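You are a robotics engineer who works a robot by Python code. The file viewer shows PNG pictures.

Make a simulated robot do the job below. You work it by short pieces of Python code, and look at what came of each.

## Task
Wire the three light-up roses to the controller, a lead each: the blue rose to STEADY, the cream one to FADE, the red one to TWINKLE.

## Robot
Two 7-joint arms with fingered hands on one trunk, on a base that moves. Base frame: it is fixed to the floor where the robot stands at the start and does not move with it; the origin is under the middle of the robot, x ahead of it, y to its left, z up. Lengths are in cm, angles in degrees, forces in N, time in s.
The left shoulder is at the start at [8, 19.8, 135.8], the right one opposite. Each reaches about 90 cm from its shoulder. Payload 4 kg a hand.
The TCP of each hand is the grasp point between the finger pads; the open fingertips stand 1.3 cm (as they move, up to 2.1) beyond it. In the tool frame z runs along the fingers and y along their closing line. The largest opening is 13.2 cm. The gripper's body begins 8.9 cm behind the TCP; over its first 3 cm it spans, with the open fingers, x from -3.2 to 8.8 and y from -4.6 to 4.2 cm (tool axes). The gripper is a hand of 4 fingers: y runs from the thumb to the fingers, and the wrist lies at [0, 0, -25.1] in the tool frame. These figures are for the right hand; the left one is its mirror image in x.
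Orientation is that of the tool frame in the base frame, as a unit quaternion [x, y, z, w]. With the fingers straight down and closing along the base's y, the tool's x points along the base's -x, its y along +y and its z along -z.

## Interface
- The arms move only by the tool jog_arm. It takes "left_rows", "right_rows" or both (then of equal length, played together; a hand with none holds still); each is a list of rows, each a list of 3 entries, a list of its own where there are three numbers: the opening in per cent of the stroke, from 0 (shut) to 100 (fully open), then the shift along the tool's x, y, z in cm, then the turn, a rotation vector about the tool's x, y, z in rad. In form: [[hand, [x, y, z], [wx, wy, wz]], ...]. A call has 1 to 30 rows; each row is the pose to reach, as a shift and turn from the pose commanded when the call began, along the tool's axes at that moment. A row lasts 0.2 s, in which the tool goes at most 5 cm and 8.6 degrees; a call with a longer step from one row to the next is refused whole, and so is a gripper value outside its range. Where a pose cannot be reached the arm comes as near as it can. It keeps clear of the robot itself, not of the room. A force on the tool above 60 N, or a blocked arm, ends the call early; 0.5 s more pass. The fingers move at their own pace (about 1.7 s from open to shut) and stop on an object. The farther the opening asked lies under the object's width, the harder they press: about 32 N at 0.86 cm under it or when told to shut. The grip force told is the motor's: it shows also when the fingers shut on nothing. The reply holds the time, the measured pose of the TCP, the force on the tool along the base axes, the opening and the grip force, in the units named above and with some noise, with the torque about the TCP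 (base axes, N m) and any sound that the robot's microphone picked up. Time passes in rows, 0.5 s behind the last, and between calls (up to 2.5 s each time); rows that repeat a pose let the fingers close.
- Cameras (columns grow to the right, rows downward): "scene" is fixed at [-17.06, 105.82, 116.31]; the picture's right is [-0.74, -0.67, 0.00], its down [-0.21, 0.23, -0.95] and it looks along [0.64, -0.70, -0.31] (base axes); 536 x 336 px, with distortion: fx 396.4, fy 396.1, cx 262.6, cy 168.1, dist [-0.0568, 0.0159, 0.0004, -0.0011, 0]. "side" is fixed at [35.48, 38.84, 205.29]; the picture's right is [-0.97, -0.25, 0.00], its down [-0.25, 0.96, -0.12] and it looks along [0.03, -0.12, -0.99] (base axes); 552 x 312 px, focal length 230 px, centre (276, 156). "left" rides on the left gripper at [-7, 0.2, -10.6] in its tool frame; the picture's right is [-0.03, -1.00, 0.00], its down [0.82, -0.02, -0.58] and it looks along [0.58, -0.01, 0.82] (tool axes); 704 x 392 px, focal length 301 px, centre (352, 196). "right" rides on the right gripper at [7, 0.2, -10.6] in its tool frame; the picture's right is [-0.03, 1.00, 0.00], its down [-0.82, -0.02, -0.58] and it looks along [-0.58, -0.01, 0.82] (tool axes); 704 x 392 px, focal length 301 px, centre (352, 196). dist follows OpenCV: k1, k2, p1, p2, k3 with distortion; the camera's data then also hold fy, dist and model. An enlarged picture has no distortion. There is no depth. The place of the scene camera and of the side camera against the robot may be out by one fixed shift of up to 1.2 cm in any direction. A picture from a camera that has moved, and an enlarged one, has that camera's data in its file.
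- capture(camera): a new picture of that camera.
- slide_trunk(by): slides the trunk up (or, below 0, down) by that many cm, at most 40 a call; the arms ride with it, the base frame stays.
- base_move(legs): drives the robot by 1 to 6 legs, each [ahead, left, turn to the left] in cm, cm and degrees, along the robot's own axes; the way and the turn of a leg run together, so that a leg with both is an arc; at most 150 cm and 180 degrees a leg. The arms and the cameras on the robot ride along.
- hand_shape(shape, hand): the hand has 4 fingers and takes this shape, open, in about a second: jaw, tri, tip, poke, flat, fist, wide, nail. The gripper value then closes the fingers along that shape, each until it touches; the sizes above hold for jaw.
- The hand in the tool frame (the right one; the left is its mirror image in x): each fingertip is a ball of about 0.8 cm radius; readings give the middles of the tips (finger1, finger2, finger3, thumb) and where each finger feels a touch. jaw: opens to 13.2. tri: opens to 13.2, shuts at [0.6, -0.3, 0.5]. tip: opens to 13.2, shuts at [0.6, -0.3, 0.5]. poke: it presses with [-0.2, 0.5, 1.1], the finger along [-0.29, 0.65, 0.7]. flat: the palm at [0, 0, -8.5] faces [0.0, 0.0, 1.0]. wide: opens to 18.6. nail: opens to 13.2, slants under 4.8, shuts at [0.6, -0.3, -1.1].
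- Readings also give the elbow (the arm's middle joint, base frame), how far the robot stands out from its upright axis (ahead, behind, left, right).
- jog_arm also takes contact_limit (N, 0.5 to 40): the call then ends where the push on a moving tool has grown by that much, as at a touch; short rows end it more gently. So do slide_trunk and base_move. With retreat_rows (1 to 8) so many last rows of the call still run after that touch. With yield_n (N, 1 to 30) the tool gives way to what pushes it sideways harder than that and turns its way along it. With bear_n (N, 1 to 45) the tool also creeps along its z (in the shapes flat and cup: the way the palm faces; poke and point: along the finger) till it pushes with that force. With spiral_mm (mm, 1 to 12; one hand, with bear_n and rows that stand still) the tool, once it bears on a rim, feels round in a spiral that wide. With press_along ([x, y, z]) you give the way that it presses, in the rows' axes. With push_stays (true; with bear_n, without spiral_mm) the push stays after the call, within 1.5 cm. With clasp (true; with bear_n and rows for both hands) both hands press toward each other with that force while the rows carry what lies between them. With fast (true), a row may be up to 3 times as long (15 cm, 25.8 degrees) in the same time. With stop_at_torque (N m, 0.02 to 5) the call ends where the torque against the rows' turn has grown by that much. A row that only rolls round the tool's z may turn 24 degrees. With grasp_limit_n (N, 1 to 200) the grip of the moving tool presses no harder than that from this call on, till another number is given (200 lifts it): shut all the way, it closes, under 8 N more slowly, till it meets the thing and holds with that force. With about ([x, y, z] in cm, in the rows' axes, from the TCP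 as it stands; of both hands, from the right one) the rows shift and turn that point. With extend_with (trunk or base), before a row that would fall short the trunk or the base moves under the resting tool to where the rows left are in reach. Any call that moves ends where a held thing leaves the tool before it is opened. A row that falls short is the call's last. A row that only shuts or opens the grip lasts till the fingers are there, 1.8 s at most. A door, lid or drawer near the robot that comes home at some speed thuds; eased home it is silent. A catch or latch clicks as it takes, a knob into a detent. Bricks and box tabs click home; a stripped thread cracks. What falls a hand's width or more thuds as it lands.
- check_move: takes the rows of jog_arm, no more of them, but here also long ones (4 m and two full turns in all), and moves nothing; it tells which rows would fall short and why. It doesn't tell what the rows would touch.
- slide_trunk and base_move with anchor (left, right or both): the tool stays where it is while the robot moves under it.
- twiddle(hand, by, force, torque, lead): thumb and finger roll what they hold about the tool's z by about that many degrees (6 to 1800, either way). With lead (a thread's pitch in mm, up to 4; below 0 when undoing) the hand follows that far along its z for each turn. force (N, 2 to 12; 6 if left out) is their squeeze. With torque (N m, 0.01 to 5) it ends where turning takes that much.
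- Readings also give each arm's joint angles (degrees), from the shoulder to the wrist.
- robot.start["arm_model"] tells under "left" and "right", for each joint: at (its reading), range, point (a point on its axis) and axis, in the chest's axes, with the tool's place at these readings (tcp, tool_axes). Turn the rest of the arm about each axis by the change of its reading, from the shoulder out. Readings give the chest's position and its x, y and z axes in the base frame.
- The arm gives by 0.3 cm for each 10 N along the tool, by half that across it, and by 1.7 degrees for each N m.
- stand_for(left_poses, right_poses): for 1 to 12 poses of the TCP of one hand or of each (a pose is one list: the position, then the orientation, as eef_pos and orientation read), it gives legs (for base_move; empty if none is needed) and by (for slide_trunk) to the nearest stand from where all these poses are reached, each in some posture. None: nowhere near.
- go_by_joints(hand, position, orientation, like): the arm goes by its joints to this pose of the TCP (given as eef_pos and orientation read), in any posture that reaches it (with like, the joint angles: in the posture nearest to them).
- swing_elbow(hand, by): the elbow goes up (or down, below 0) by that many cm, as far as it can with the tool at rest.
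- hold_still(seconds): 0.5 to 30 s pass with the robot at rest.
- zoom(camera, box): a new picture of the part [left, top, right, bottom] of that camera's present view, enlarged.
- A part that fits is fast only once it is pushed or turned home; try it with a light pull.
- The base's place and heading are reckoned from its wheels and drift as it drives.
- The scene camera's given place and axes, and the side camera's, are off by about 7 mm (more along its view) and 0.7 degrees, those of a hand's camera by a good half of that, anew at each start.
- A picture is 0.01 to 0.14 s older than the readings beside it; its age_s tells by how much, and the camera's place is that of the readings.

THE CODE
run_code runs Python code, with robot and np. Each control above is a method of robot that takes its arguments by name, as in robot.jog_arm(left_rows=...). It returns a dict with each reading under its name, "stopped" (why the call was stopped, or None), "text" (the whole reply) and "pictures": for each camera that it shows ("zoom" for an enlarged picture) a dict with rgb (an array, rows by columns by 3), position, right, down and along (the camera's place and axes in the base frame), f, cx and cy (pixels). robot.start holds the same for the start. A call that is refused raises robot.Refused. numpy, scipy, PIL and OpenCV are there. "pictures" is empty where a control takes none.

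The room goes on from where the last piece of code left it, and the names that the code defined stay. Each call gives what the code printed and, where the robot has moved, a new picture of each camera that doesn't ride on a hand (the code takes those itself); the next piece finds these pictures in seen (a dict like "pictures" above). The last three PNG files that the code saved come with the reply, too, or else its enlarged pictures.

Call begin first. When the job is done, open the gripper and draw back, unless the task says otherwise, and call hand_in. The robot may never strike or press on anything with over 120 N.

Request:
begin()

```text
The code runs in /workdir/runs/start0.
t: 0.0
left_eef_pos: [42.68, 31.1, 101.24]
left_orientation: [0.0, 1.0, 0.001, 0.0]
left_wrist_force: [0.4, 0.3, 0.3]
left_ft_torque: [0.04, 0.01, -0.04]
left_width: 13.18
left_gripper_force: 0.0
left_shape: jaw
left_fingertips: [[-1.81, 7.36, 0.48], [1.72, 7.38, 0.52], [1.76, -7.39, 0.48], [-1.72, -7.41, 0.48]]
left_joint angles: [18.5, -34.0, 95.4, 53.4, 64.2, -152.8, 135.6]
left_elbow: [14.69, 22.13, 116.85]
right_eef_pos: [63.15, -47.66, 101.05]
right_orientation: [0.001, 1.0, 0.0, 0.0]
right_wrist_force: [-0.5, 0.0, 1.1]
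right_ft_torque: [-0.02, -0.03, 0.02]
right_width: 13.19
right_gripper_force: 0.0
right_shape: jaw
right_fingertips: [[1.81, 7.47, 0.47], [-1.74, 7.34, 0.48], [-1.77, -7.38, 0.53], [1.74, -7.4, 0.43]]
right_joint angles: [26.9, 67.3, -14.1, 51.6, 131.5, 132.3, 14.6]
right_elbow: [35.91, -33.73, 121.95]
trunk travel left (down, up): [-76.7, 7.3]
robot x, y, heading: [0.33, 0.12, 0.1]
stands out: [68.7, 27.5, 39.6, 55.9]
chest position: [0.4, -0.04, 135.66]
chest axes: [[1.0, 0.0, -0.0026], [0.0, 1.0, 0.0007], [0.0026, -0.0007, 1.0]]
at 0 s; pictures: scene, side
```

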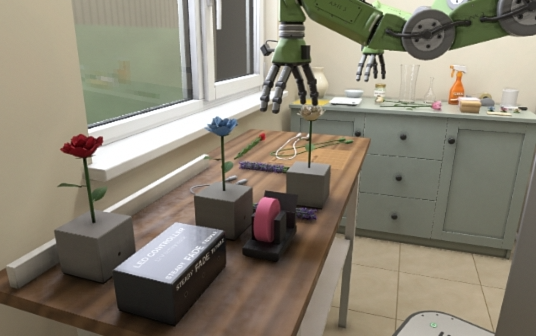

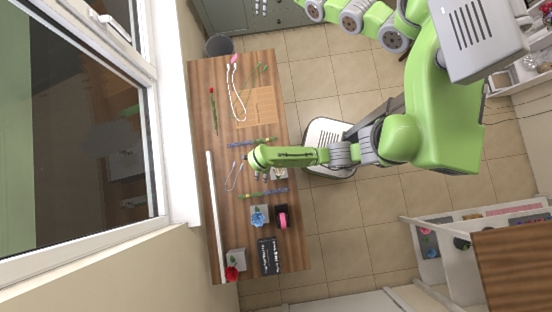

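```python
from PIL import Image
import cv2
print(robot.start.keys())
print(robot.start['arm_model'])
def save(p,name,scale=1):
    im=Image.fromarray(np.asarray(p['rgb']).astype(np.uint8))
    if scale!=1: im=im.resize((int(im.width*scale),int(im.height*scale)),Image.LANCZOS)
    im.save(name)
z1=robot.zoom(camera='side',box=[180,130,320,290])['pictures']['zoom']
z2=robot.zoom(camera='side',box=[180,40,320,180])['pictures']['zoom']
z3=robot.zoom(camera='scene',box=[40,170,260,336])['pictures']['zoom']
for k in z1: 
    if k!='rgb': print(k,z1[k])
print(z1['rgb'].shape)
save(z1,'a.png');save(z2,'b.png');save(z3,'c.png')
```

```text
dict_keys(['stopped', 'text', 't', 'left_eef_pos', 'left_orientation', 'left_wrist_force', 'left_ft_torque', 'left_width', 'left_gripper_force', 'left_shape', 'left_fingertips', 'left_joint angles', 'left_elbow', 'right_eef_pos', 'right_orientation', 'right_wrist_force', 'right_ft_torque', 'right_width', 'right_gripper_force', 'right_shape', 'right_fingertips', 'right_joint angles', 'right_elbow', 'trunk travel left (down, up)', 'robot x, y, heading', 'stands out', 'chest position', 'chest axes', 'pictures', 'arm_model'])
{'left': {'at': [18.54, -34.02, 95.39, 53.4, 64.2, -152.81, 135.65], 'range': [[-107.0, 107.0], [-66.0, 124.0], [-26.0, 95.0], [2.0, 147.0], [-164.0, 164.0], [-164.0, 164.0], [-172.0, 172.0]], 'point': [[7.62, 19.85, 10.03], [7.64, 19.85, 0.02], [-1.23, 16.85, -13.92], [14.4, 22.08, -18.77], [24.23, 25.38, -17.93], [42.07, 31.38, -9.19], [42.1, 31.38, -16.19]], 'axis': [[-0.0026, 0.0007, 1.0], [0.318, -0.9481, 0.0015], [0.318, -0.9481, 0.0015], [0.318, -0.9481, 0.0015], [-0.8598, -0.2891, -0.4209], [-0.6217, -0.6052, 0.4972], [-0.0048, 0.0, 1.0]], 'slides': [False, False, False, False, False, False, False], 'tcp': [42.19, 31.38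, -34.33], 'tool_axes': [[-1.0, 0.0002, -0.0048], [0.0002, 1.0, 0.0], [0.0048, 0.0, -1.0]]}, 'right': {'at': [26.89, 67.31, -14.07, 51.6, 131.54, 132.3, 14.63], 'range': [[-107.0, 107.0], [-66.0, 124.0], [-26.0, 95.0], [2.0, 147.0], [-164.0, 164.0], [-164.0, 164.0], [-172.0, 172.0]], 'point': [[7.62, -19.65, 10.05], [7.64, -19.66, 0.05], [21.48, -26.67, -6.39], [35.42, -33.74, -13.51], [44.67, -38.42, -14.46], [62.54, -47.49, -9.1], [62.57, -47.49, -16.1]], 'axis': [[0.0026, -0.0007, -1.0], [-0.4522, -0.8919, -0.0006], [-0.4522, -0.8919, -0.0006], [-0.4522, -0.8919, -0.0006], [0.8615, -0.437, 0.2587], [0.8403, 0.2181, -0.4964], [0.0047, -0.0005, -1.0]], 'slides': [False, False, False, False, False, False, False], 'tcp': [62.66, -47.5, -34.23], 'tool_axes': [[-1.0, 0.0004, -0.0047], [0.0004, 1.0, -0.0005], [0.0047, -0.0005, -1.0]]}}
position [ 35.48  38.84 205.29]
right [-0.9687 -0.2482  0.    ]
down [-0.2464  0.9619 -0.1188]
along [ 0.0295 -0.1151 -0.9929]
f 449.5
cx 326.7
cy 50.7
age_s 0.047
(312, 552, 3)
at 0 s; pictures: a.png, b.png, c.png
```

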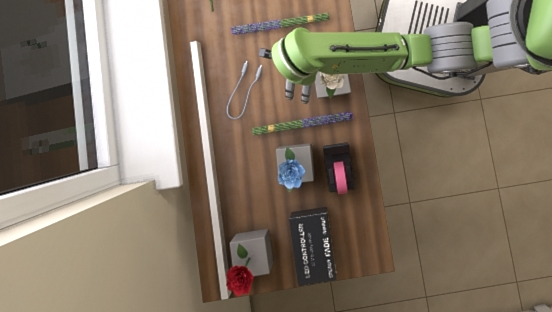

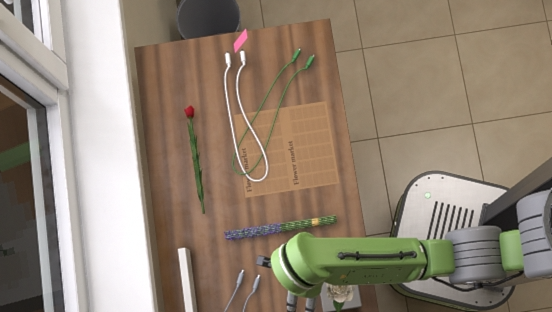

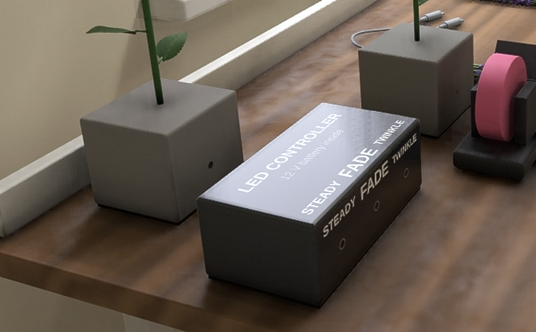

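```python
pl=robot.capture(camera='left')['pictures']['left']
save(pl,'a.png',1.5)
z2=robot.zoom(camera='scene',box=[170,100,380,270])['pictures']['zoom']
save(z2,'b.png',2)
z3=robot.zoom(camera='side',box=[215,160,305,285])['pictures']['zoom']
save(z3,'c.png',2)
print({k:v for k,v in pl.items() if k!='rgb'})
print({k:v for k,v in robot.start['pictures']['scene'].items() if k!='rgb'})
```

```text
{'position': array([ 49.68,  31.46, 111.76]), 'right': array([ 0.0237, -0.9997, -0.0023]), 'down': array([-0.8168, -0.0207,  0.5766]), 'along': array([-0.5765, -0.0119, -0.8171]), 'f': 301.3, 'cx': 352.0, 'cy': 196.0, 'age_s': 0.027}
{'position': array([-17.06, 105.82, 116.31]), 'right': array([-0.7388, -0.6739,  0.    ]), 'down': array([-0.2072,  0.2272, -0.9515]), 'along': array([ 0.6413, -0.703 , -0.3075]), 'f': 396.4, 'cx': 262.6, 'cy': 168.1, 'fy': 396.1, 'dist': array([-0.0568,  0.0159,  0.0004, -0.0011,  0.    ]), 'model': 'radial', 'age_s': 0.036}
at 0 s; pictures: a.png, b.png, c.png
```

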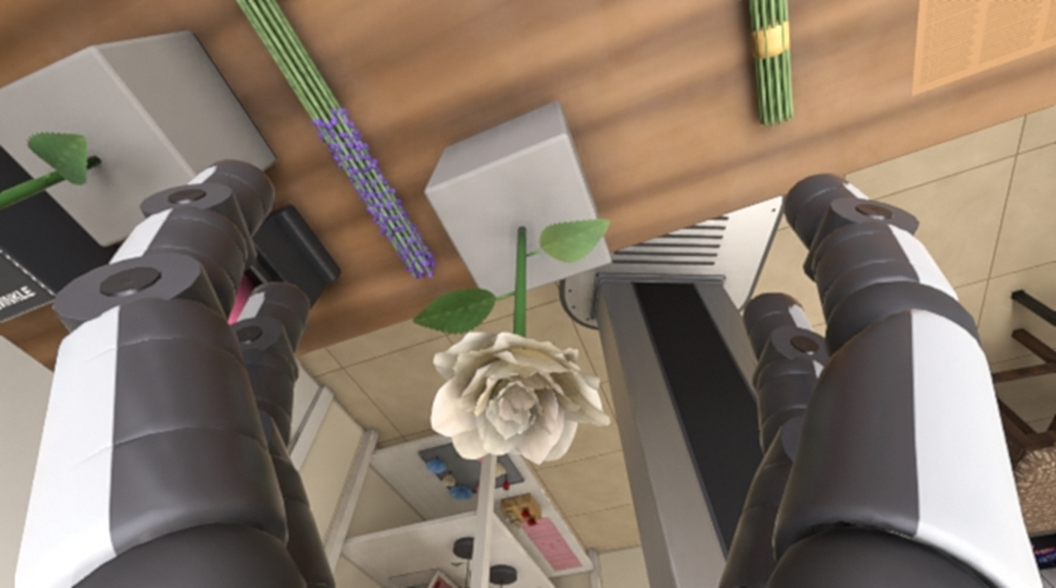

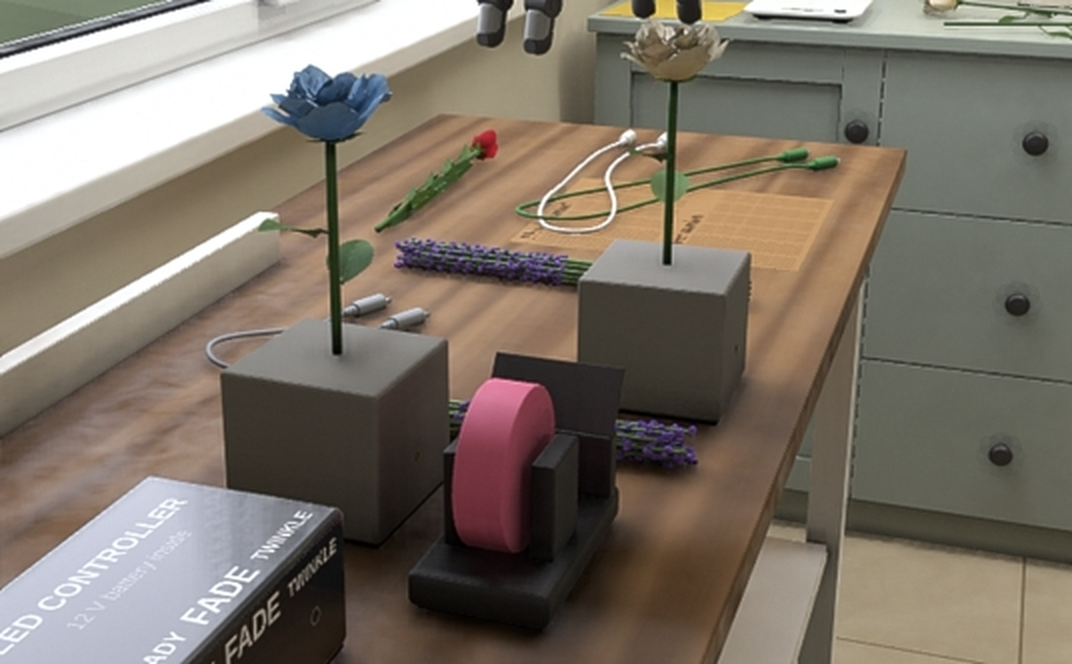

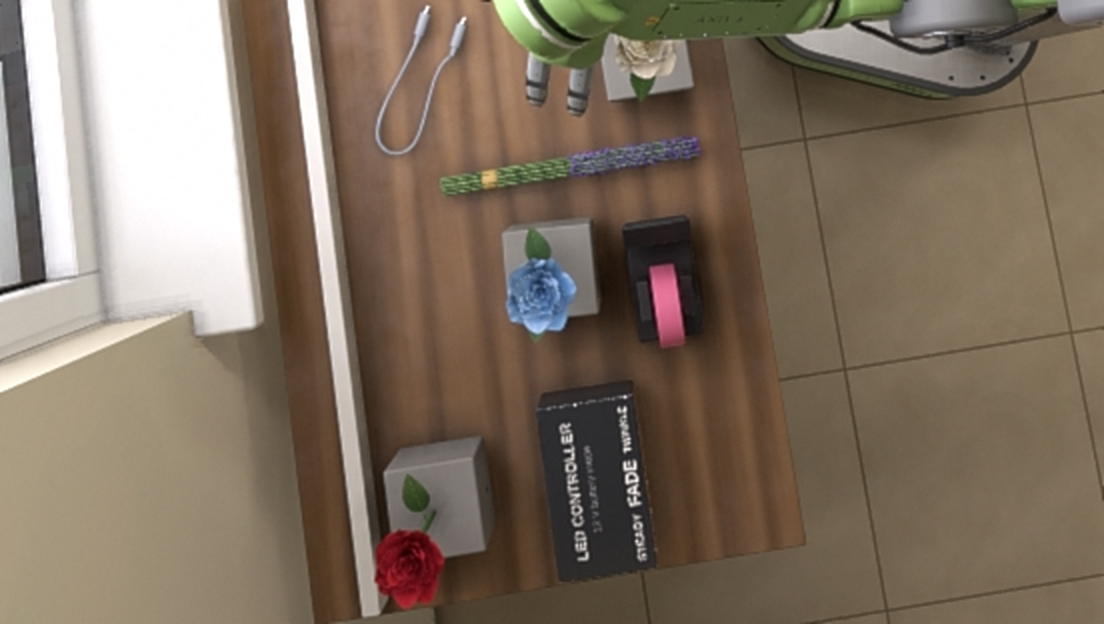

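```python
from scipy.spatial.transform import Rotation as Rot
np.set_printoptions(precision=2,suppress=True)
def ray(p,u,v):
    f=p['f']; fy=p.get('fy',f)
    x=(u-p['cx'])/f; y=(v-p['cy'])/fy
    if 'dist' in p and p['dist'] is not None:
        K=np.array([[f,0,p['cx']],[0,fy,p['cy']],[0,0,1.]])
        x,y=cv2.undistortPoints(np.array([[[u,v]]],float),K,np.array(p['dist'],float))[0,0]
    d=np.array(p['along'])+x*np.array(p['right'])+y*np.array(p['down'])
    return np.array(p['position'],float),d/np.linalg.norm(d)
def atz(p,u,v,z):
    o,d=ray(p,u,v); return o+d*(z-o[2])/d[2]
def tri(*obs):
    A=np.zeros((3,3));b=np.zeros(3);rs=[]
    for p,u,v in obs:
        o,d=ray(p,u,v);M=np.eye(3)-np.outer(d,d);A+=M;b+=M@o;rs.append((o,M))
    X=np.linalg.solve(A,b)
    return X,np.array([np.linalg.norm(M@(X-o)) for o,M in rs])
def proj(p,X):
    d=np.array(X,float)-p['position'];z=d@p['along']
    x=d@p['right']/z;y=d@p['down']/z
    if 'dist' in p:
        k1,k2,p1,p2,k3=p['dist'];r2=x*x+y*y;s=1+k1*r2+k2*r2*r2
        x,y=x*s+2*p1*x*y+p2*(r2+2*x*x),y*s+p1*(r2+2*y*y)+2*p2*x*y
    return np.array([p['cx']+p['f']*x,p['cy']+p.get('fy',p['f'])*y])
S0=robot.start['pictures']['scene'];T0=robot.start['pictures']['side']
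zs=z2; zt=z3
# table corners
print('far right corner',tri((S0,370,138),(T0,274.5,48.5)))
print('far left corner',tri((S0,271,130),(T0,187,61.5)))
print('blue top corner',tri((zs,448/2,340/2),(zt,591/2,220/2)))
print('blue head',tri((zs,328/2,100/2),(zt,541/2,296/2)))
print('red head',tri((S0,82,146),(zt,410/2,568/2)))
print('cream head',tri((zs,675/2,50/2),(pl,520/1.5,400/1.5)))
print('cream stem',tri((zs,667/2,263/2),(pl,522/1.5,230/1.5)))
print('grey plug',tri((zs,428/2,313/2),(zt,464/2,18/2)))
print('ctrl corner',tri((zs,343/2,510/2),(zt,634/2,393/2)))
```

```text
far right corner (array([ 55.43, -37.05,  79.09]), array([0.4, 0.4]))
far left corner (array([ 98.51, -19.06,  79.58]), array([4.95, 4.95]))
blue top corner (array([36.91, 49.79, 86.95]), array([0.02, 0.02]))
blue head (array([ 39.28,  55.92, 100.77]), array([0.14, 0.14]))
red head (array([ 44.39,  80.85, 100.67]), array([0.13, 0.13]))
cream head (array([ 36.15,  31.27, 100.19]), array([0.38, 0.38]))
cream stem (array([36.42, 31.24, 86.84]), array([0.54, 0.54]))
grey plug (array([55.77, 32.67, 79.46]), array([0.32, 0.32]))
ctrl corner (array([28.41, 65.37, 85.52]), array([0.05, 0.05]))
at 0 s; pictures: none, as the robot has not moved
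```

```python
ZT=78.6
for n,(u,v) in dict(fr=(274.5,48.5),fl=(187,61.5),nr=(311.5,269.5),nl=(212.5,285)).items(): print(n,atz(T0,u,v,ZT))
print(atz(zt,806/2,543/2,ZT),atz(zt,745/2,160/2,ZT))
def ortho(p,z,org,ex,ey,ur,vr,s=8,grid=5):
    # picture right = ex, picture up = ey
    us=np.arange(ur[0],ur[1],1/s);vs=np.arange(vr[1],vr[0],-1/s)
    U,V=np.meshgrid(us,vs)
    P=np.array([org[0],org[1],z])+U[...,None]*np.array(ex)+V[...,None]*np.array(ey)
    d=P-p['position'];zz=d@p['along'];x=d@p['right']/zz;y=d@p['down']/zz
    if 'dist' in p:
        k1,k2,p1,p2,k3=p['dist'];r2=x*x+y*y;ss=1+k1*r2+k2*r2*r2
        x,y=x*ss+2*p1*x*y+p2*(r2+2*x*x),y*ss+p1*(r2+2*y*y)+2*p2*x*y
    mx=(p['cx']+p['f']*x).astype(np.float32);my=(p['cy']+p.get('fy',p['f'])*y).astype(np.float32)
    mx[zz<=0]=-10
    im=cv2.remap(np.ascontiguousarray(p['rgb']).astype(np.uint8),mx,my,cv2.INTER_CUBIC)
    if grid:
        ov=im.copy()
        for u in np.arange(np.ceil(ur[0]/grid)*grid,ur[1],grid):
            c=int(round((u-ur[0])*s));cv2.line(ov,(c,0),(c,im.shape[0]),(0,255,255),1)
        for v in np.arange(np.ceil(vr[0]/grid)*grid,vr[1],grid):
            c=int(round((vr[1]-v)*s));cv2.line(ov,(0,c),(im.shape[1],c),(0,255,255),1)
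        im=cv2.addWeighted(im,0.75,ov,0.25,0)
        for u in np.arange(np.ceil(ur[0]/grid)*grid,ur[1],grid):
            c=int(round((u-ur[0])*s));cv2.putText(im,'%g'%u,(c+1,10),cv2.FONT_HERSHEY_SIMPLEX,0.35,(255,255,0),1)
        for v in np.arange(np.ceil(vr[0]/grid)*grid,vr[1],grid):
            c=int(round((vr[1]-v)*s));cv2.putText(im,'%g'%v,(1,c-2),cv2.FONT_HERSHEY_SIMPLEX,0.35,(255,255,0),1)
    return im
Image.fromarray(ortho(T0,ZT,[0,0],[0,-1,0],[1,0,0],[-110,50],[-30,110],s=6,grid=10)).save('a.png')
```

```text
fr [ 55.85 -37.12  78.6 ]
fl [103.18 -16.66  78.6 ]
nr [ 6.44 77.44 78.6 ]
nl [54.43 97.63 78.6 ]
[ 6.82 77.17 78.6 ] [22.41 40.21 78.6 ]
at 0 s; pictures: a.png
```

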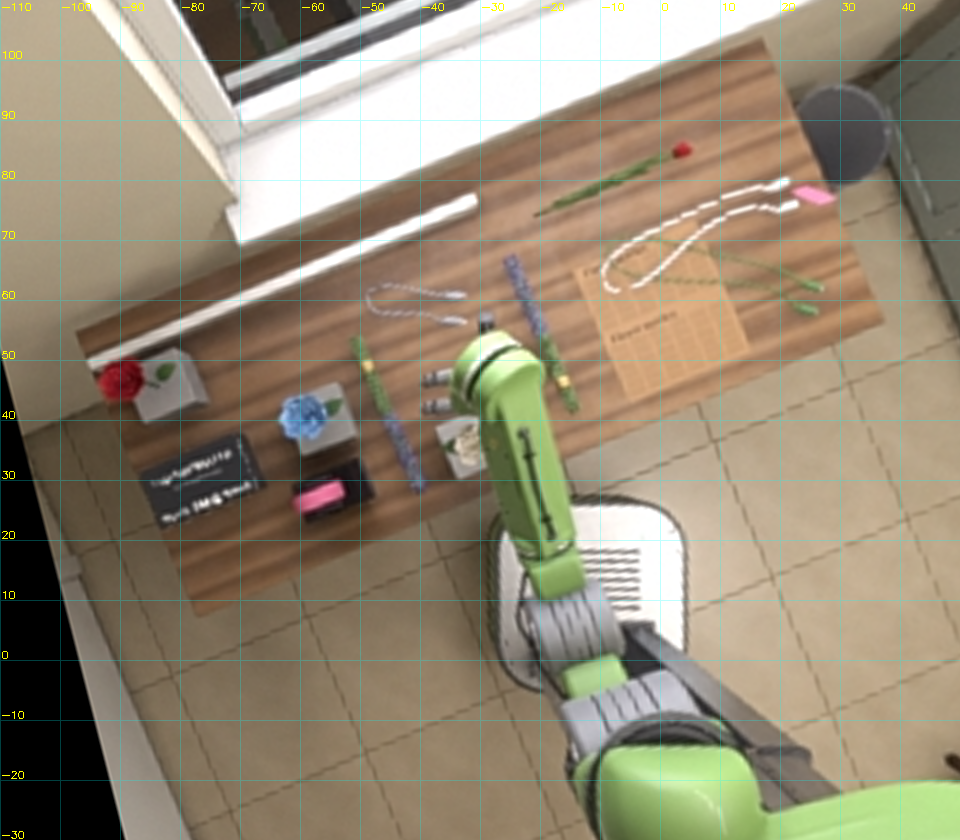

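```python
TH=np.radians(23.2)
EA=np.array([np.cos(TH),np.sin(TH),0]);EB=np.array([-np.sin(TH),np.cos(TH),0]);EZ=np.array([0,0,1.])
RT=np.c_[EA,EB,EZ]
def W(a,b=None,z=None):
    v=np.array(a,float) if b is None else np.array([a,b,z],float)
    return RT@v
def Tb(X): return RT.T@np.array(X,float)
Image.fromarray(ortho(T0,0,[0,0],-EB,EA,[-170,110],[-150,110],s=3.5,grid=20)).save('a.png')
zA=robot.zoom(camera='side',box=[205,195,305,290])['pictures']['zoom']
Image.fromarray(ortho(zA,ZT,[0,0],-EB,EA,[-75,0],[30,92],s=14,grid=5)).save('b.png')
zB=robot.zoom(camera='side',box=[200,45,290,135])['pictures']['zoom']
Image.fromarray(ortho(zB,ZT,[0,0],-EB,EA,[0,62],[30,92],s=14,grid=5)).save('c.png')
```

```text
at 0 s; pictures: a.png, b.png, c.png
```

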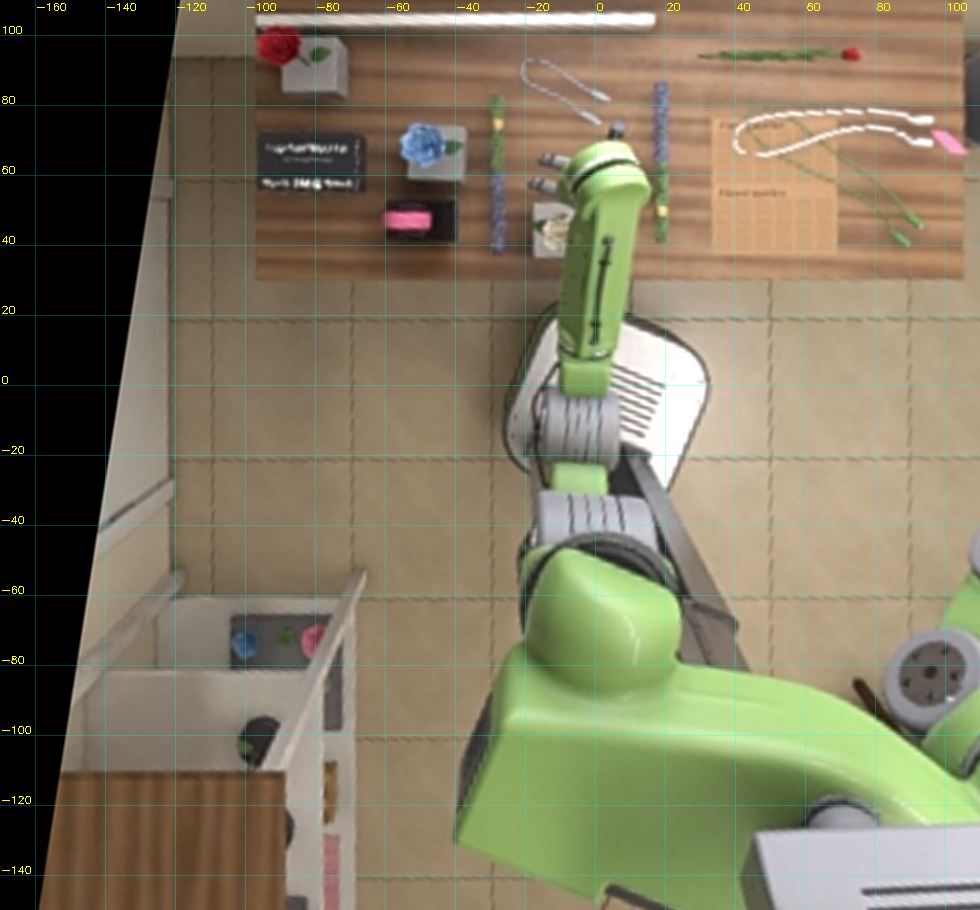

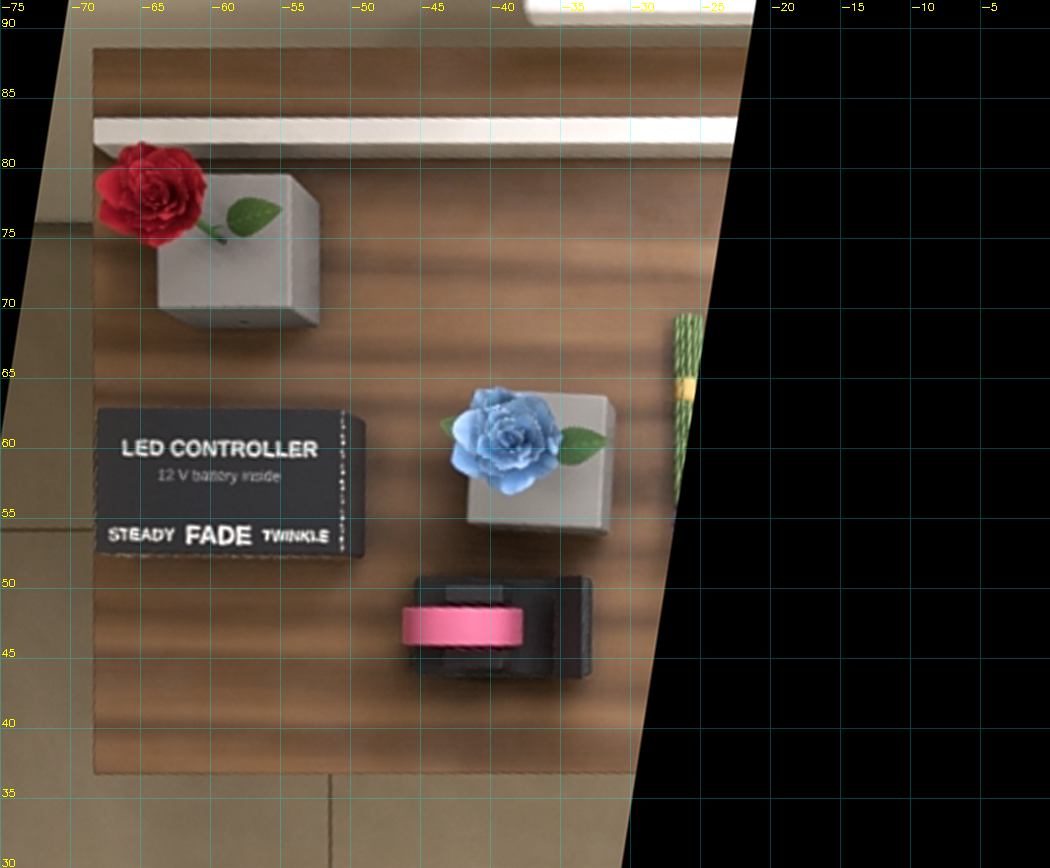

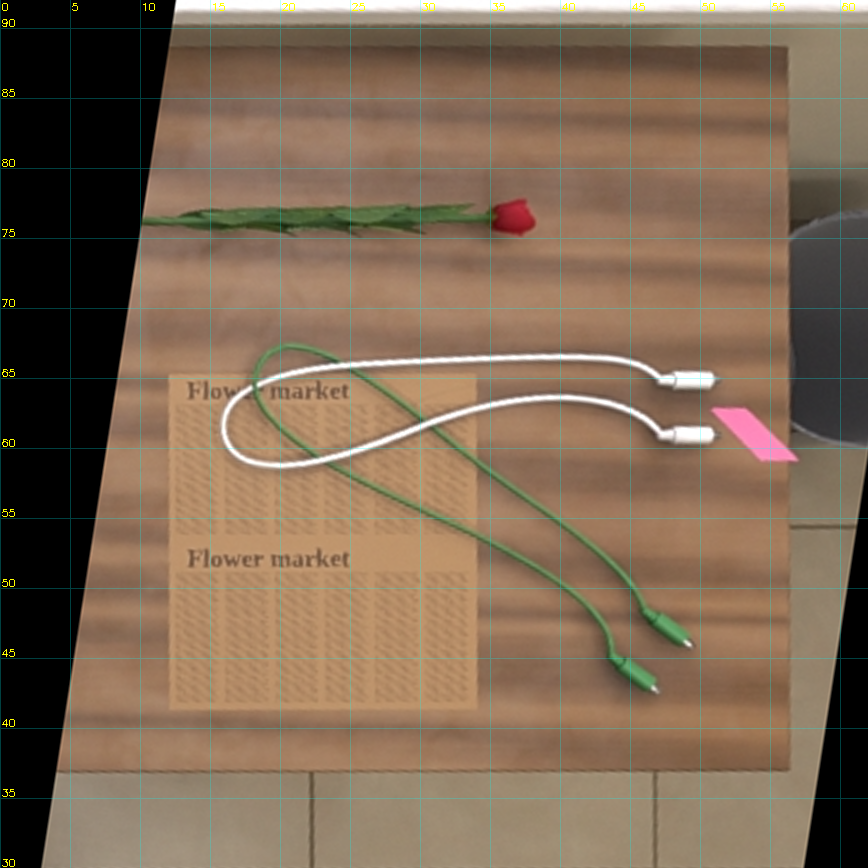

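```python
import time
LAST=dict(robot.start)
OPEN={'left':100,'right':100}
LOG=[]
def upd(r):
    global LAST
    LAST.update({k:v for k,v in r.items() if k!='pictures'}); return r
def pose(h):
    return np.array(LAST[h+'_eef_pos'],float),Rot.from_quat(LAST[h+'_orientation']).as_matrix()
def st(h,r=None):
    p,R=pose(h)
    print(h,'T',Tb(p),'x',Tb(R[:,0]),'z',Tb(R[:,2]),'F',Tb(LAST[h+'_wrist_force']),'w',LAST[h+'_width'],'g',LAST[h+'_gripper_force'],'stop',LAST.get('stopped'),'t',LAST['t'])
def mkrows(h,wps,step=3.0,ang=7.0,op=None,base=None):
    p0,R0=pose(h) if base is None else base
    o=OPEN[h] if op is None else op
    rows=[];pc,Rc=p0,R0
    for (p,R) in wps:
        p=pc if p is None else np.array(p,float); R=Rc if R is None else R
        rv=Rot.from_matrix(Rc.T@R).as_rotvec()
        n=int(max(1,np.ceil(np.linalg.norm(p-pc)/step),np.ceil(np.degrees(np.linalg.norm(rv))/ang)))
        for i in range(1,n+1):
            pi=pc+(p-pc)*i/n;Ri=Rc@Rot.from_rotvec(rv*i/n).as_matrix()
            rows.append((pi,Ri))
        pc,Rc=p,R
    return rows
def rel(rows,p0,R0,o):
    return [[float(o),[float(x) for x in R0.T@(p-p0)],[float(x) for x in Rot.from_matrix(R0.T@R).as_rotvec()]] for p,R in rows]
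def move(h,p=None,R=None,op=None,step=3.0,ang=7.0,wps=None,verbose=True,**kw):
    if op is not None: OPEN[h]=op
    rows=mkrows(h,wps or [(p,R)],step,ang)
    r=None
    while rows:
        k=min(len(rows),24 if len(rows)>30 else 30)
        p0,R0=pose(h)
        while k>1 and max(np.linalg.norm(Rot.from_matrix(R0.T@R_).as_rotvec()) for _,R_ in rows[:k])>2.8: k-=1
        ch,rows=rows[:k],rows[k:]
        r=upd(robot.jog_arm(**{h+'_rows':rel(ch,p0,R0,OPEN[h])},**kw))
        if r['stopped']: 
            print('STOPPED',r['stopped']);break
        e=np.linalg.norm(pose(h)[0]-ch[-1][0])
        if e>1.5 and not kw: print('short by',e,r['text'][-400:]);break
    if verbose: st(h)
    return r
def check(h,p=None,R=None,wps=None):
    rows=mkrows(h,wps or [(p,R)],12,25)
    p0,R0=pose(h)
    r=robot.check_move(**{h+'_rows':rel(rows,p0,R0,OPEN[h])})
    return r['text']
def cap(c): return robot.capture(camera=c)['pictures'][c]
def zoom(c,box): return robot.zoom(camera=c,box=[float(b) for b in box])['pictures']['zoom']
def RD(h,yaw=0,tilt=0,roll=0):
    # fingers down; camera behind; 'forward' (away from the camera side) = table +a turned by yaw; tilt>0: fingers point forward
    f=W(np.cos(np.radians(yaw)),np.sin(np.radians(yaw)),0);z=-EZ
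    t=np.radians(tilt);f,z=f*np.cos(t)-z*np.sin(t),z*np.cos(t)+f*np.sin(t)
    x=-f if h=='right' else f
    R=np.c_[x,np.cross(z,x),z]
    return Rot.from_rotvec(f*np.radians(roll)).as_matrix()@R
p,R=pose('left')
r=move('left',p+[0,0,16],step=2)
print(r['text'])
save(cap('right'),'a.png',1.5)
save(cap('left'),'b.png',1.5)
```

```text
short by 13.951824253480249 ]
right_joint angles: [26.9, 67.4, -14.1, 51.5, 131.5, 132.4, 14.6]
right_elbow: [35.74, -33.77, 121.9]
left joints allow a turn about the tool's z of: [310.0, -20.0]
trunk travel left (down, up): [-76.7, 7.3]
robot x, y, heading: [0.33, 0.12, 0.1]
stands out: [68.7, 27.5, 39.6, 55.9]
chest position: [0.4, -0.04, 135.66]
chest axes: [[1.0, 0.0, -0.0026], [0.0, 1.0, 0.0007], [0.0026, -0.0007, 1.0]]
left T [ 51.61  11.95 103.29] x [-0.92  0.39  0.  ] z [ 0.  0. -1.] F [ 0.2   0.46 -0.5 ] w 13.18 g 0.1 stop None t 1.2
t: 1.2
left_eef_pos: [42.73, 31.32, 103.29]
left_orientation: [0.0, 1.0, 0.001, 0.0]
left_wrist_force: [0.0, 0.5, -0.5]
left_ft_torque: [0.03, 0.0, -0.01]
left_width: 13.18
left_gripper_force: 0.1
left_shape: jaw
left_fingertips: [[-1.81, 7.36, 0.48], [1.72, 7.38, 0.52], [1.76, -7.39, 0.48], [-1.72, -7.41, 0.48]]
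left_joint angles: [18.6, -32.6, 96.6, 53.8, 73.0, -162.6, 144.4]
left_elbow: [14.82, 22.3, 117.54]
left hand out of reach, approached as far as the arm can: row 2 (row 2: joint 3, 6 at its end (1 is at the shoulder); short by 2.0 cm and 0.0 degrees)
right_eef_pos: [63.15, -47.64, 101.09]
right_orientation: [0.001, 1.0, 0.001, -0.001]
right_wrist_force: [0.9, 0.6, 0.1]
right_ft_torque: [0.0, 0.0, 0.05]
right_width: 13.19
right_gripper_force: 0.1
right_shape: jaw
right_fingertips: [[1.81, 7.47, 0.47], [-1.74, 7.34, 0.48], [-1.77, -7.38, 0.53], [1.74, -7.4, 0.43]]
right_joint angles: [26.9, 67.4, -14.1, 51.5, 131.5, 132.4, 14.6]
right_elbow: [35.74, -33.77, 121.9]
left joints allow a turn about the tool's z of: [310.0, -20.0]
trunk travel left (down, up): [-76.7, 7.3]
robot x, y, heading: [0.33, 0.12, 0.1]
stands out: [68.7, 27.5, 39.6, 55.9]
chest position: [0.4, -0.04, 135.66]
chest axes: [[1.0, 0.0, -0.0026], [0.0, 1.0, 0.0007], [0.0026, -0.0007, 1.0]]
at 1 s; pictures: scene, side, a.png, b.png
```

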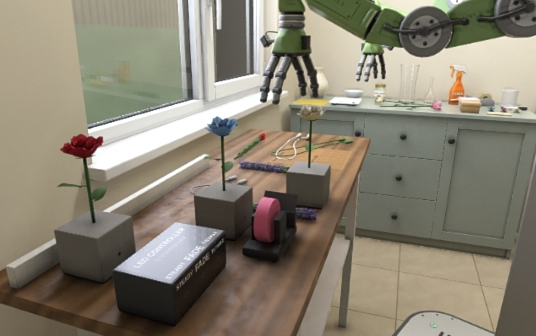

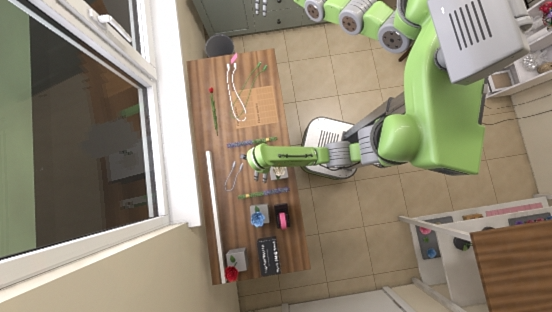

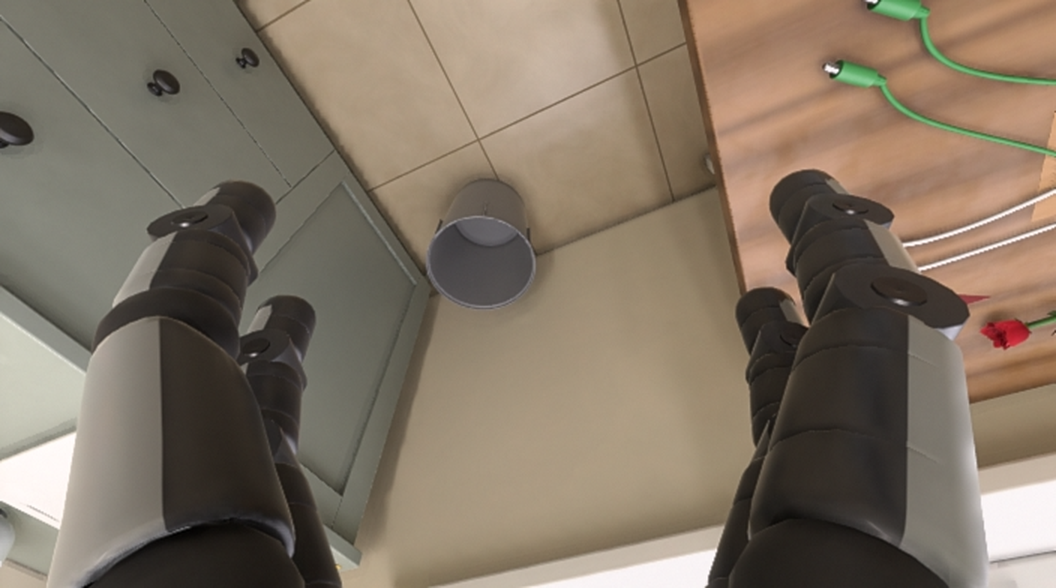

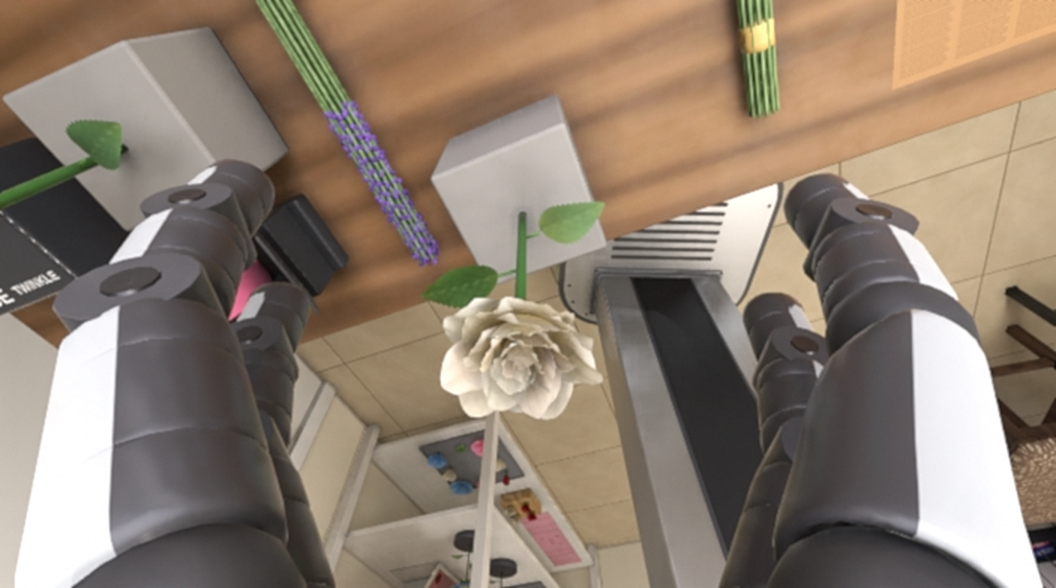

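```python
from scipy.optimize import least_squares
AM=robot.start['arm_model']
def fk(h,q,chest=None):
    m=AM[h];R=np.eye(3);t=np.zeros(3);pts=[]
    for i in range(7):
        ax=np.array(m['axis'][i]);ax=ax/np.linalg.norm(ax);pt=np.array(m['point'][i])
        pts.append(R@pt+t)
        Ri=Rot.from_rotvec(ax*np.radians(q[i]-m['at'][i])).as_matrix()
        t=R@(pt-Ri@pt)+t;R=R@Ri
    p=R@np.array(m['tcp'])+t;Rt=R@np.array(m['tool_axes']).T
    if chest is None: chest=(np.array(LAST['chest position']),np.array(LAST['chest axes']).T)
    c,C=chest
    return c+C@p,C@Rt,[c+C@x for x in pts]
def chest_at(a,b,hd,z):
    # table-frame place, heading relative to the table normal
    p=W(a,b,z);return p,Rot.from_euler('z',np.degrees(TH)+hd,degrees=True).as_matrix()
def ik(h,p,R,q0=None,chest=None,wm=0.02):
    m=AM[h];lo,hi=np.array(m['range']).T
    q0=np.array(LAST[h+'_joint angles'] if q0 is None else q0,float);q0=np.clip(q0,lo+.1,hi-.1)
    def f(q):
        pp,RR,_=fk(h,q,chest)
        mg=np.minimum(q-lo,hi-q)
        return np.r_[pp-p,Rot.from_matrix(R.T@RR).as_rotvec()*30,wm*np.maximum(0,30-mg)*0.3]
    s=least_squares(f,q0,bounds=(lo,hi),max_nfev=60)
    e=np.linalg.norm(f(s.x)[:6])
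    return s.x,e,np.minimum(s.x-lo,hi-s.x).min()
def iks(h,p,R,chest=None,n=10):
    lo,hi=np.array(AM[h]['range']).T;out=[];rg=np.random.default_rng(0)
    for i in range(n):
        q,e,mg=ik(h,p,R,lo+(hi-lo)*rg.uniform(.15,.85,7),chest)
        if e<0.5 and not any(np.abs(q-o[0])[4:].max()<40 for o in out): out.append((q,e,mg))
    return sorted(out,key=lambda o:-o[2])
for h in('left','right'):
    print(fk(h,LAST[h+'_joint angles'])[0],pose(h)[0])
def flip(p):
    q=dict(p);H,Wd=p['rgb'].shape[:2]
    q['rgb']=np.ascontiguousarray(p['rgb'][::-1,::-1]);q['right']=-p['right'];q['down']=-p['down'];q['cx']=Wd-1-p['cx'];q['cy']=H-1-p['cy']
    return q
t0=time.time()
for h,sb in(('left',20),('right',-20)):
  for a,b,z in[(55,sb,82),(45,sb,82),(55,sb,115),(65,sb,115),(55,0,82)]:
    print(h,a,b,z,[(np.round(q).astype(int).tolist(),round(mg)) for q,e,mg in iks(h,W(a,b,z),RD(h),chest_at(0,0,0,142),6)])
print(time.time()-t0)
```

```text
[ 42.47  31.39 103.31] [ 42.73  31.32 103.29]
[ 62.95 -47.51 101.25] [ 63.15 -47.64 101.09]
left 55 20 82 [([0, 13, 30, 37, 29, -96, -61], 35), ([0, 23, 3, 59, 148, 103, 57], 16)]
left 45 20 82 [([0, -14, 42, 58, 33, -104, -57], 52), ([0, 3, 4, 86, 142, 114, 52], 22)]
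left 55 20 115 [([0, 6, 87, 22, 68, -157, -23], 7), ([0, 6, 87, 22, 112, 157, 22], 7)]
left 65 20 115 [([0, 40, 48, 23, 58, -145, -32], 19), ([0, 40, 49, 23, 122, 146, 32], 18)]
left 55 0 82 [([-23, 29, 15, 32, 27, -91, -40], 30), ([-23, 33, 3, 43, 152, 94, 84], 12)]
right 55 -20 82 [([0, 13, 30, 37, 29, -96, -61], 35), ([0, 23, 3, 59, 148, 103, 57], 16)]
right 45 -20 82 [([0, -14, 42, 58, 33, -104, -58], 52), ([0, 3, 3, 86, 142, 114, 52], 22)]
right 55 -20 115 [([0, 6, 87, 22, 68, -157, -23], 7), ([0, 6, 87, 22, 112, 157, 22], 7)]
right 65 -20 115 [([0, 40, 48, 23, 58, -145, -32], 19), ([0, 40, 48, 23, 122, 145, 32], 19)]
right 55 0 82 [([-23, 29, 15, 32, 27, -91, -40], 30), ([-23, 33, 3, 43, 152, 94, 84], 12)]
2.1099836826324463
at 1 s; pictures: none, as the robot has not moved
```

```python
r=upd(robot.slide_trunk(by=7));st('left');st('right')
p,R=pose('left')
print(check('left',W(60,10,114),R)[:600])
```

```text
left T [ 51.68  11.98 110.11] x [-0.92  0.39 -0.  ] z [ 0.    0.01 -1.  ] F [ 0.33 -0.25 -0.2 ] w 13.18 g 0.1 stop None t 2.6
right T [ 39.29 -68.69 108.01] x [-0.92  0.39  0.  ] z [-0.  0. -1.] F [ 0.54 -0.01  0.  ] w 13.19 g 0.0 stop None t 2.6
every row is in reach
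left fingertips at the last pose, as now bent (base frame): [[52.9, 40.2, 113.7], [49.3, 40.2, 113.7], [49.3, 25.4, 113.7], [52.9, 25.4, 113.7]]
at 3 s; pictures: scene, side
```

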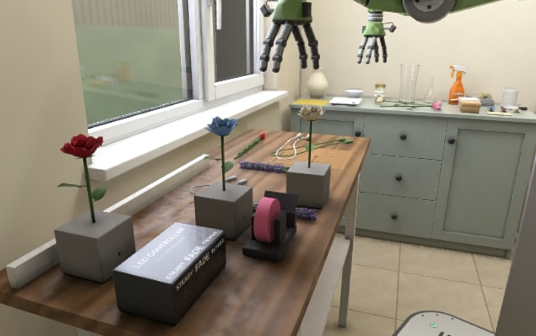

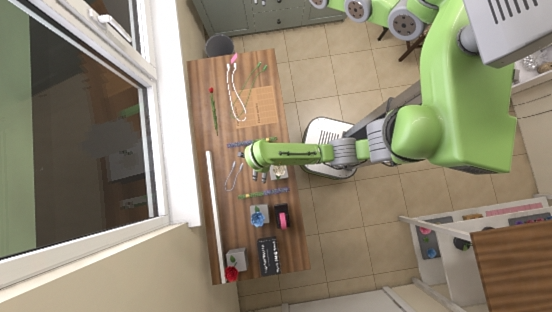

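```python
p,R=pose('left')
move('left',W(60,10,114),R)
p,R=pose('left')
wps=[(p,R@Rot.from_euler('z',a,degrees=True).as_matrix()) for a in(90,180)]
move('left',wps=wps)
print(LAST['left_joint angles'])
r=upd(robot.base_move(legs=[[0,0,23.1]]));print(r['text'])
st('left');st('right')
CL=flip(cap('left'));CR=flip(cap('right'))
save(CL,'a.png',1.5);save(CR,'b.png',1.5)
```

```text
left T [ 59.91  10.07 114.37] x [-0.92  0.39 -0.  ] z [ 0.    0.01 -1.  ] F [ 0.58  0.08 -0.4 ] w 13.18 g 0.0 stop None t 4.0
left T [ 60.14  10.14 114.4 ] x [ 0.92 -0.39  0.  ] z [ 0.  0. -1.] F [0.13 0.05 0.6 ] w 13.18 g 0.1 stop None t 10.3
[17.1, -2.4, 88.0, 33.0, 75.3, -165.2, -31.7]
t: 12.1
left_eef_pos: [34.5, 50.2, 114.38]
left_orientation: [0.98, 0.199, 0.0, -0.003]
left_wrist_force: [-0.4, -0.2, 0.4]
left_ft_torque: [0.02, 0.0, 0.0]
left_width: 13.18
left_gripper_force: 0.2
left_shape: jaw
left_fingertips: [[-1.81, 7.36, 0.48], [1.72, 7.38, 0.52], [1.76, -7.39, 0.48], [-1.72, -7.41, 0.48]]
left_joint angles: [17.1, -2.7, 88.1, 33.1, 75.2, -165.1, -31.6]
left_elbow: [12.15, 31.54, 128.03]
right_eef_pos: [76.79, -19.38, 107.95]
right_orientation: [-0.198, 0.98, 0.001, -0.001]
right_wrist_force: [-0.3, 0.2, -1.0]
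right_ft_torque: [0.02, 0.0, 0.01]
right_width: 13.19
right_gripper_force: 0.0
right_shape: jaw
right_fingertips: [[1.81, 7.47, 0.47], [-1.74, 7.34, 0.48], [-1.77, -7.38, 0.53], [1.74, -7.4, 0.43]]
right_joint angles: [26.9, 66.3, -12.1, 50.8, 131.3, 132.6, 14.4]
right_elbow: [46.02, -17.39, 129.33]
trunk travel left (down, up): [-83.7, 0.3]
robot x, y, heading: [-0.15, 0.25, 22.8]
stands out: [68.7, 27.5, 41.2, 56.0]
chest position: [0.45, 0.01, 142.66]
chest axes: [[0.9214, 0.3887, -0.0031], [-0.3887, 0.9214, 0.0013], [0.0034, 0.0, 1.0]]
left T [ 51.49  32.55 114.38] x [ 1. -0.  0.] z [ 0.    0.01 -1.  ] F [-0.45 -0.03  0.4 ] w 13.18 g 0.2 stop None t 12.1
right T [ 62.95 -48.06 107.95] x [-1.    0.01  0.  ] z [-0.  0. -1.] F [-0.2  0.3 -1. ] w 13.19 g 0.0 stop None t 12.1
at 12 s; pictures: scene, side, a.png, b.png
```

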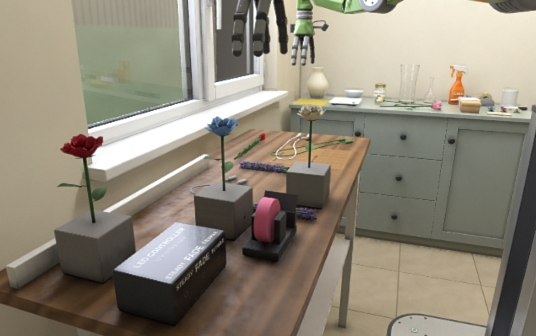

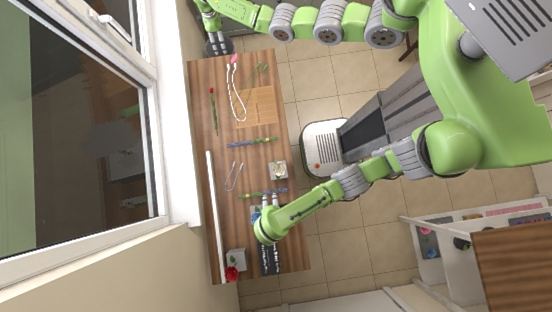

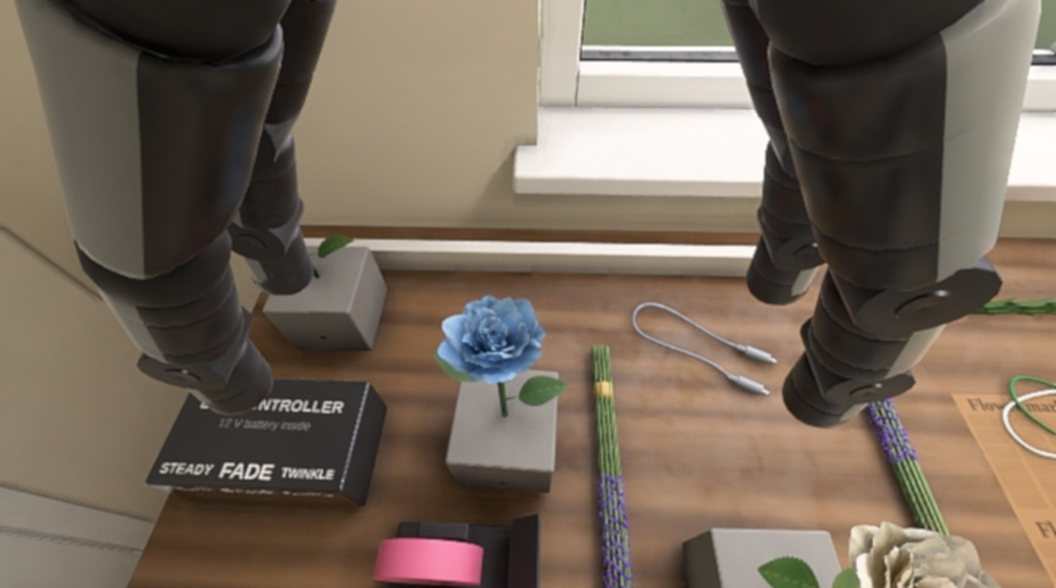

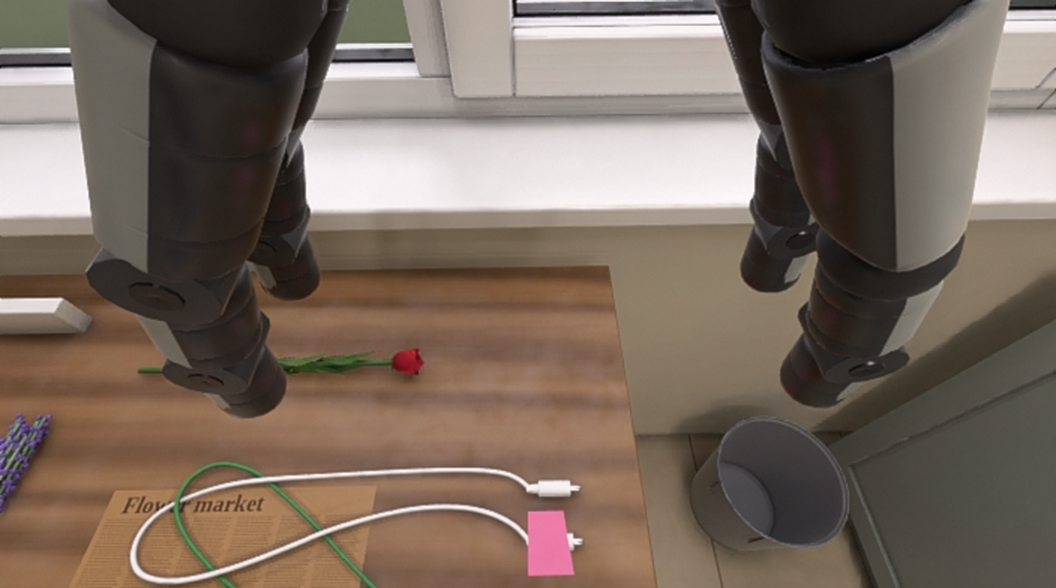

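```python
def zf(c,box,p=None):
    # box in flipped picture px (hand cams), returns flipped zoom
    l,t,r_,b=box
    return flip(zoom(c,[703-r_,391-b,703-l,391-t]))
Z1=zf('right',[310,295,430,391]);save(Z1,'a.png',1.5)
Z2=zoom('side',[215,45,265,80]);save(Z2,'b.png',1.5)
Z3=zoom('scene',[255,105,360,170]);save(Z3,'c.png',1.8)
```

```text
at 12 s; pictures: a.png, b.png, c.png
```

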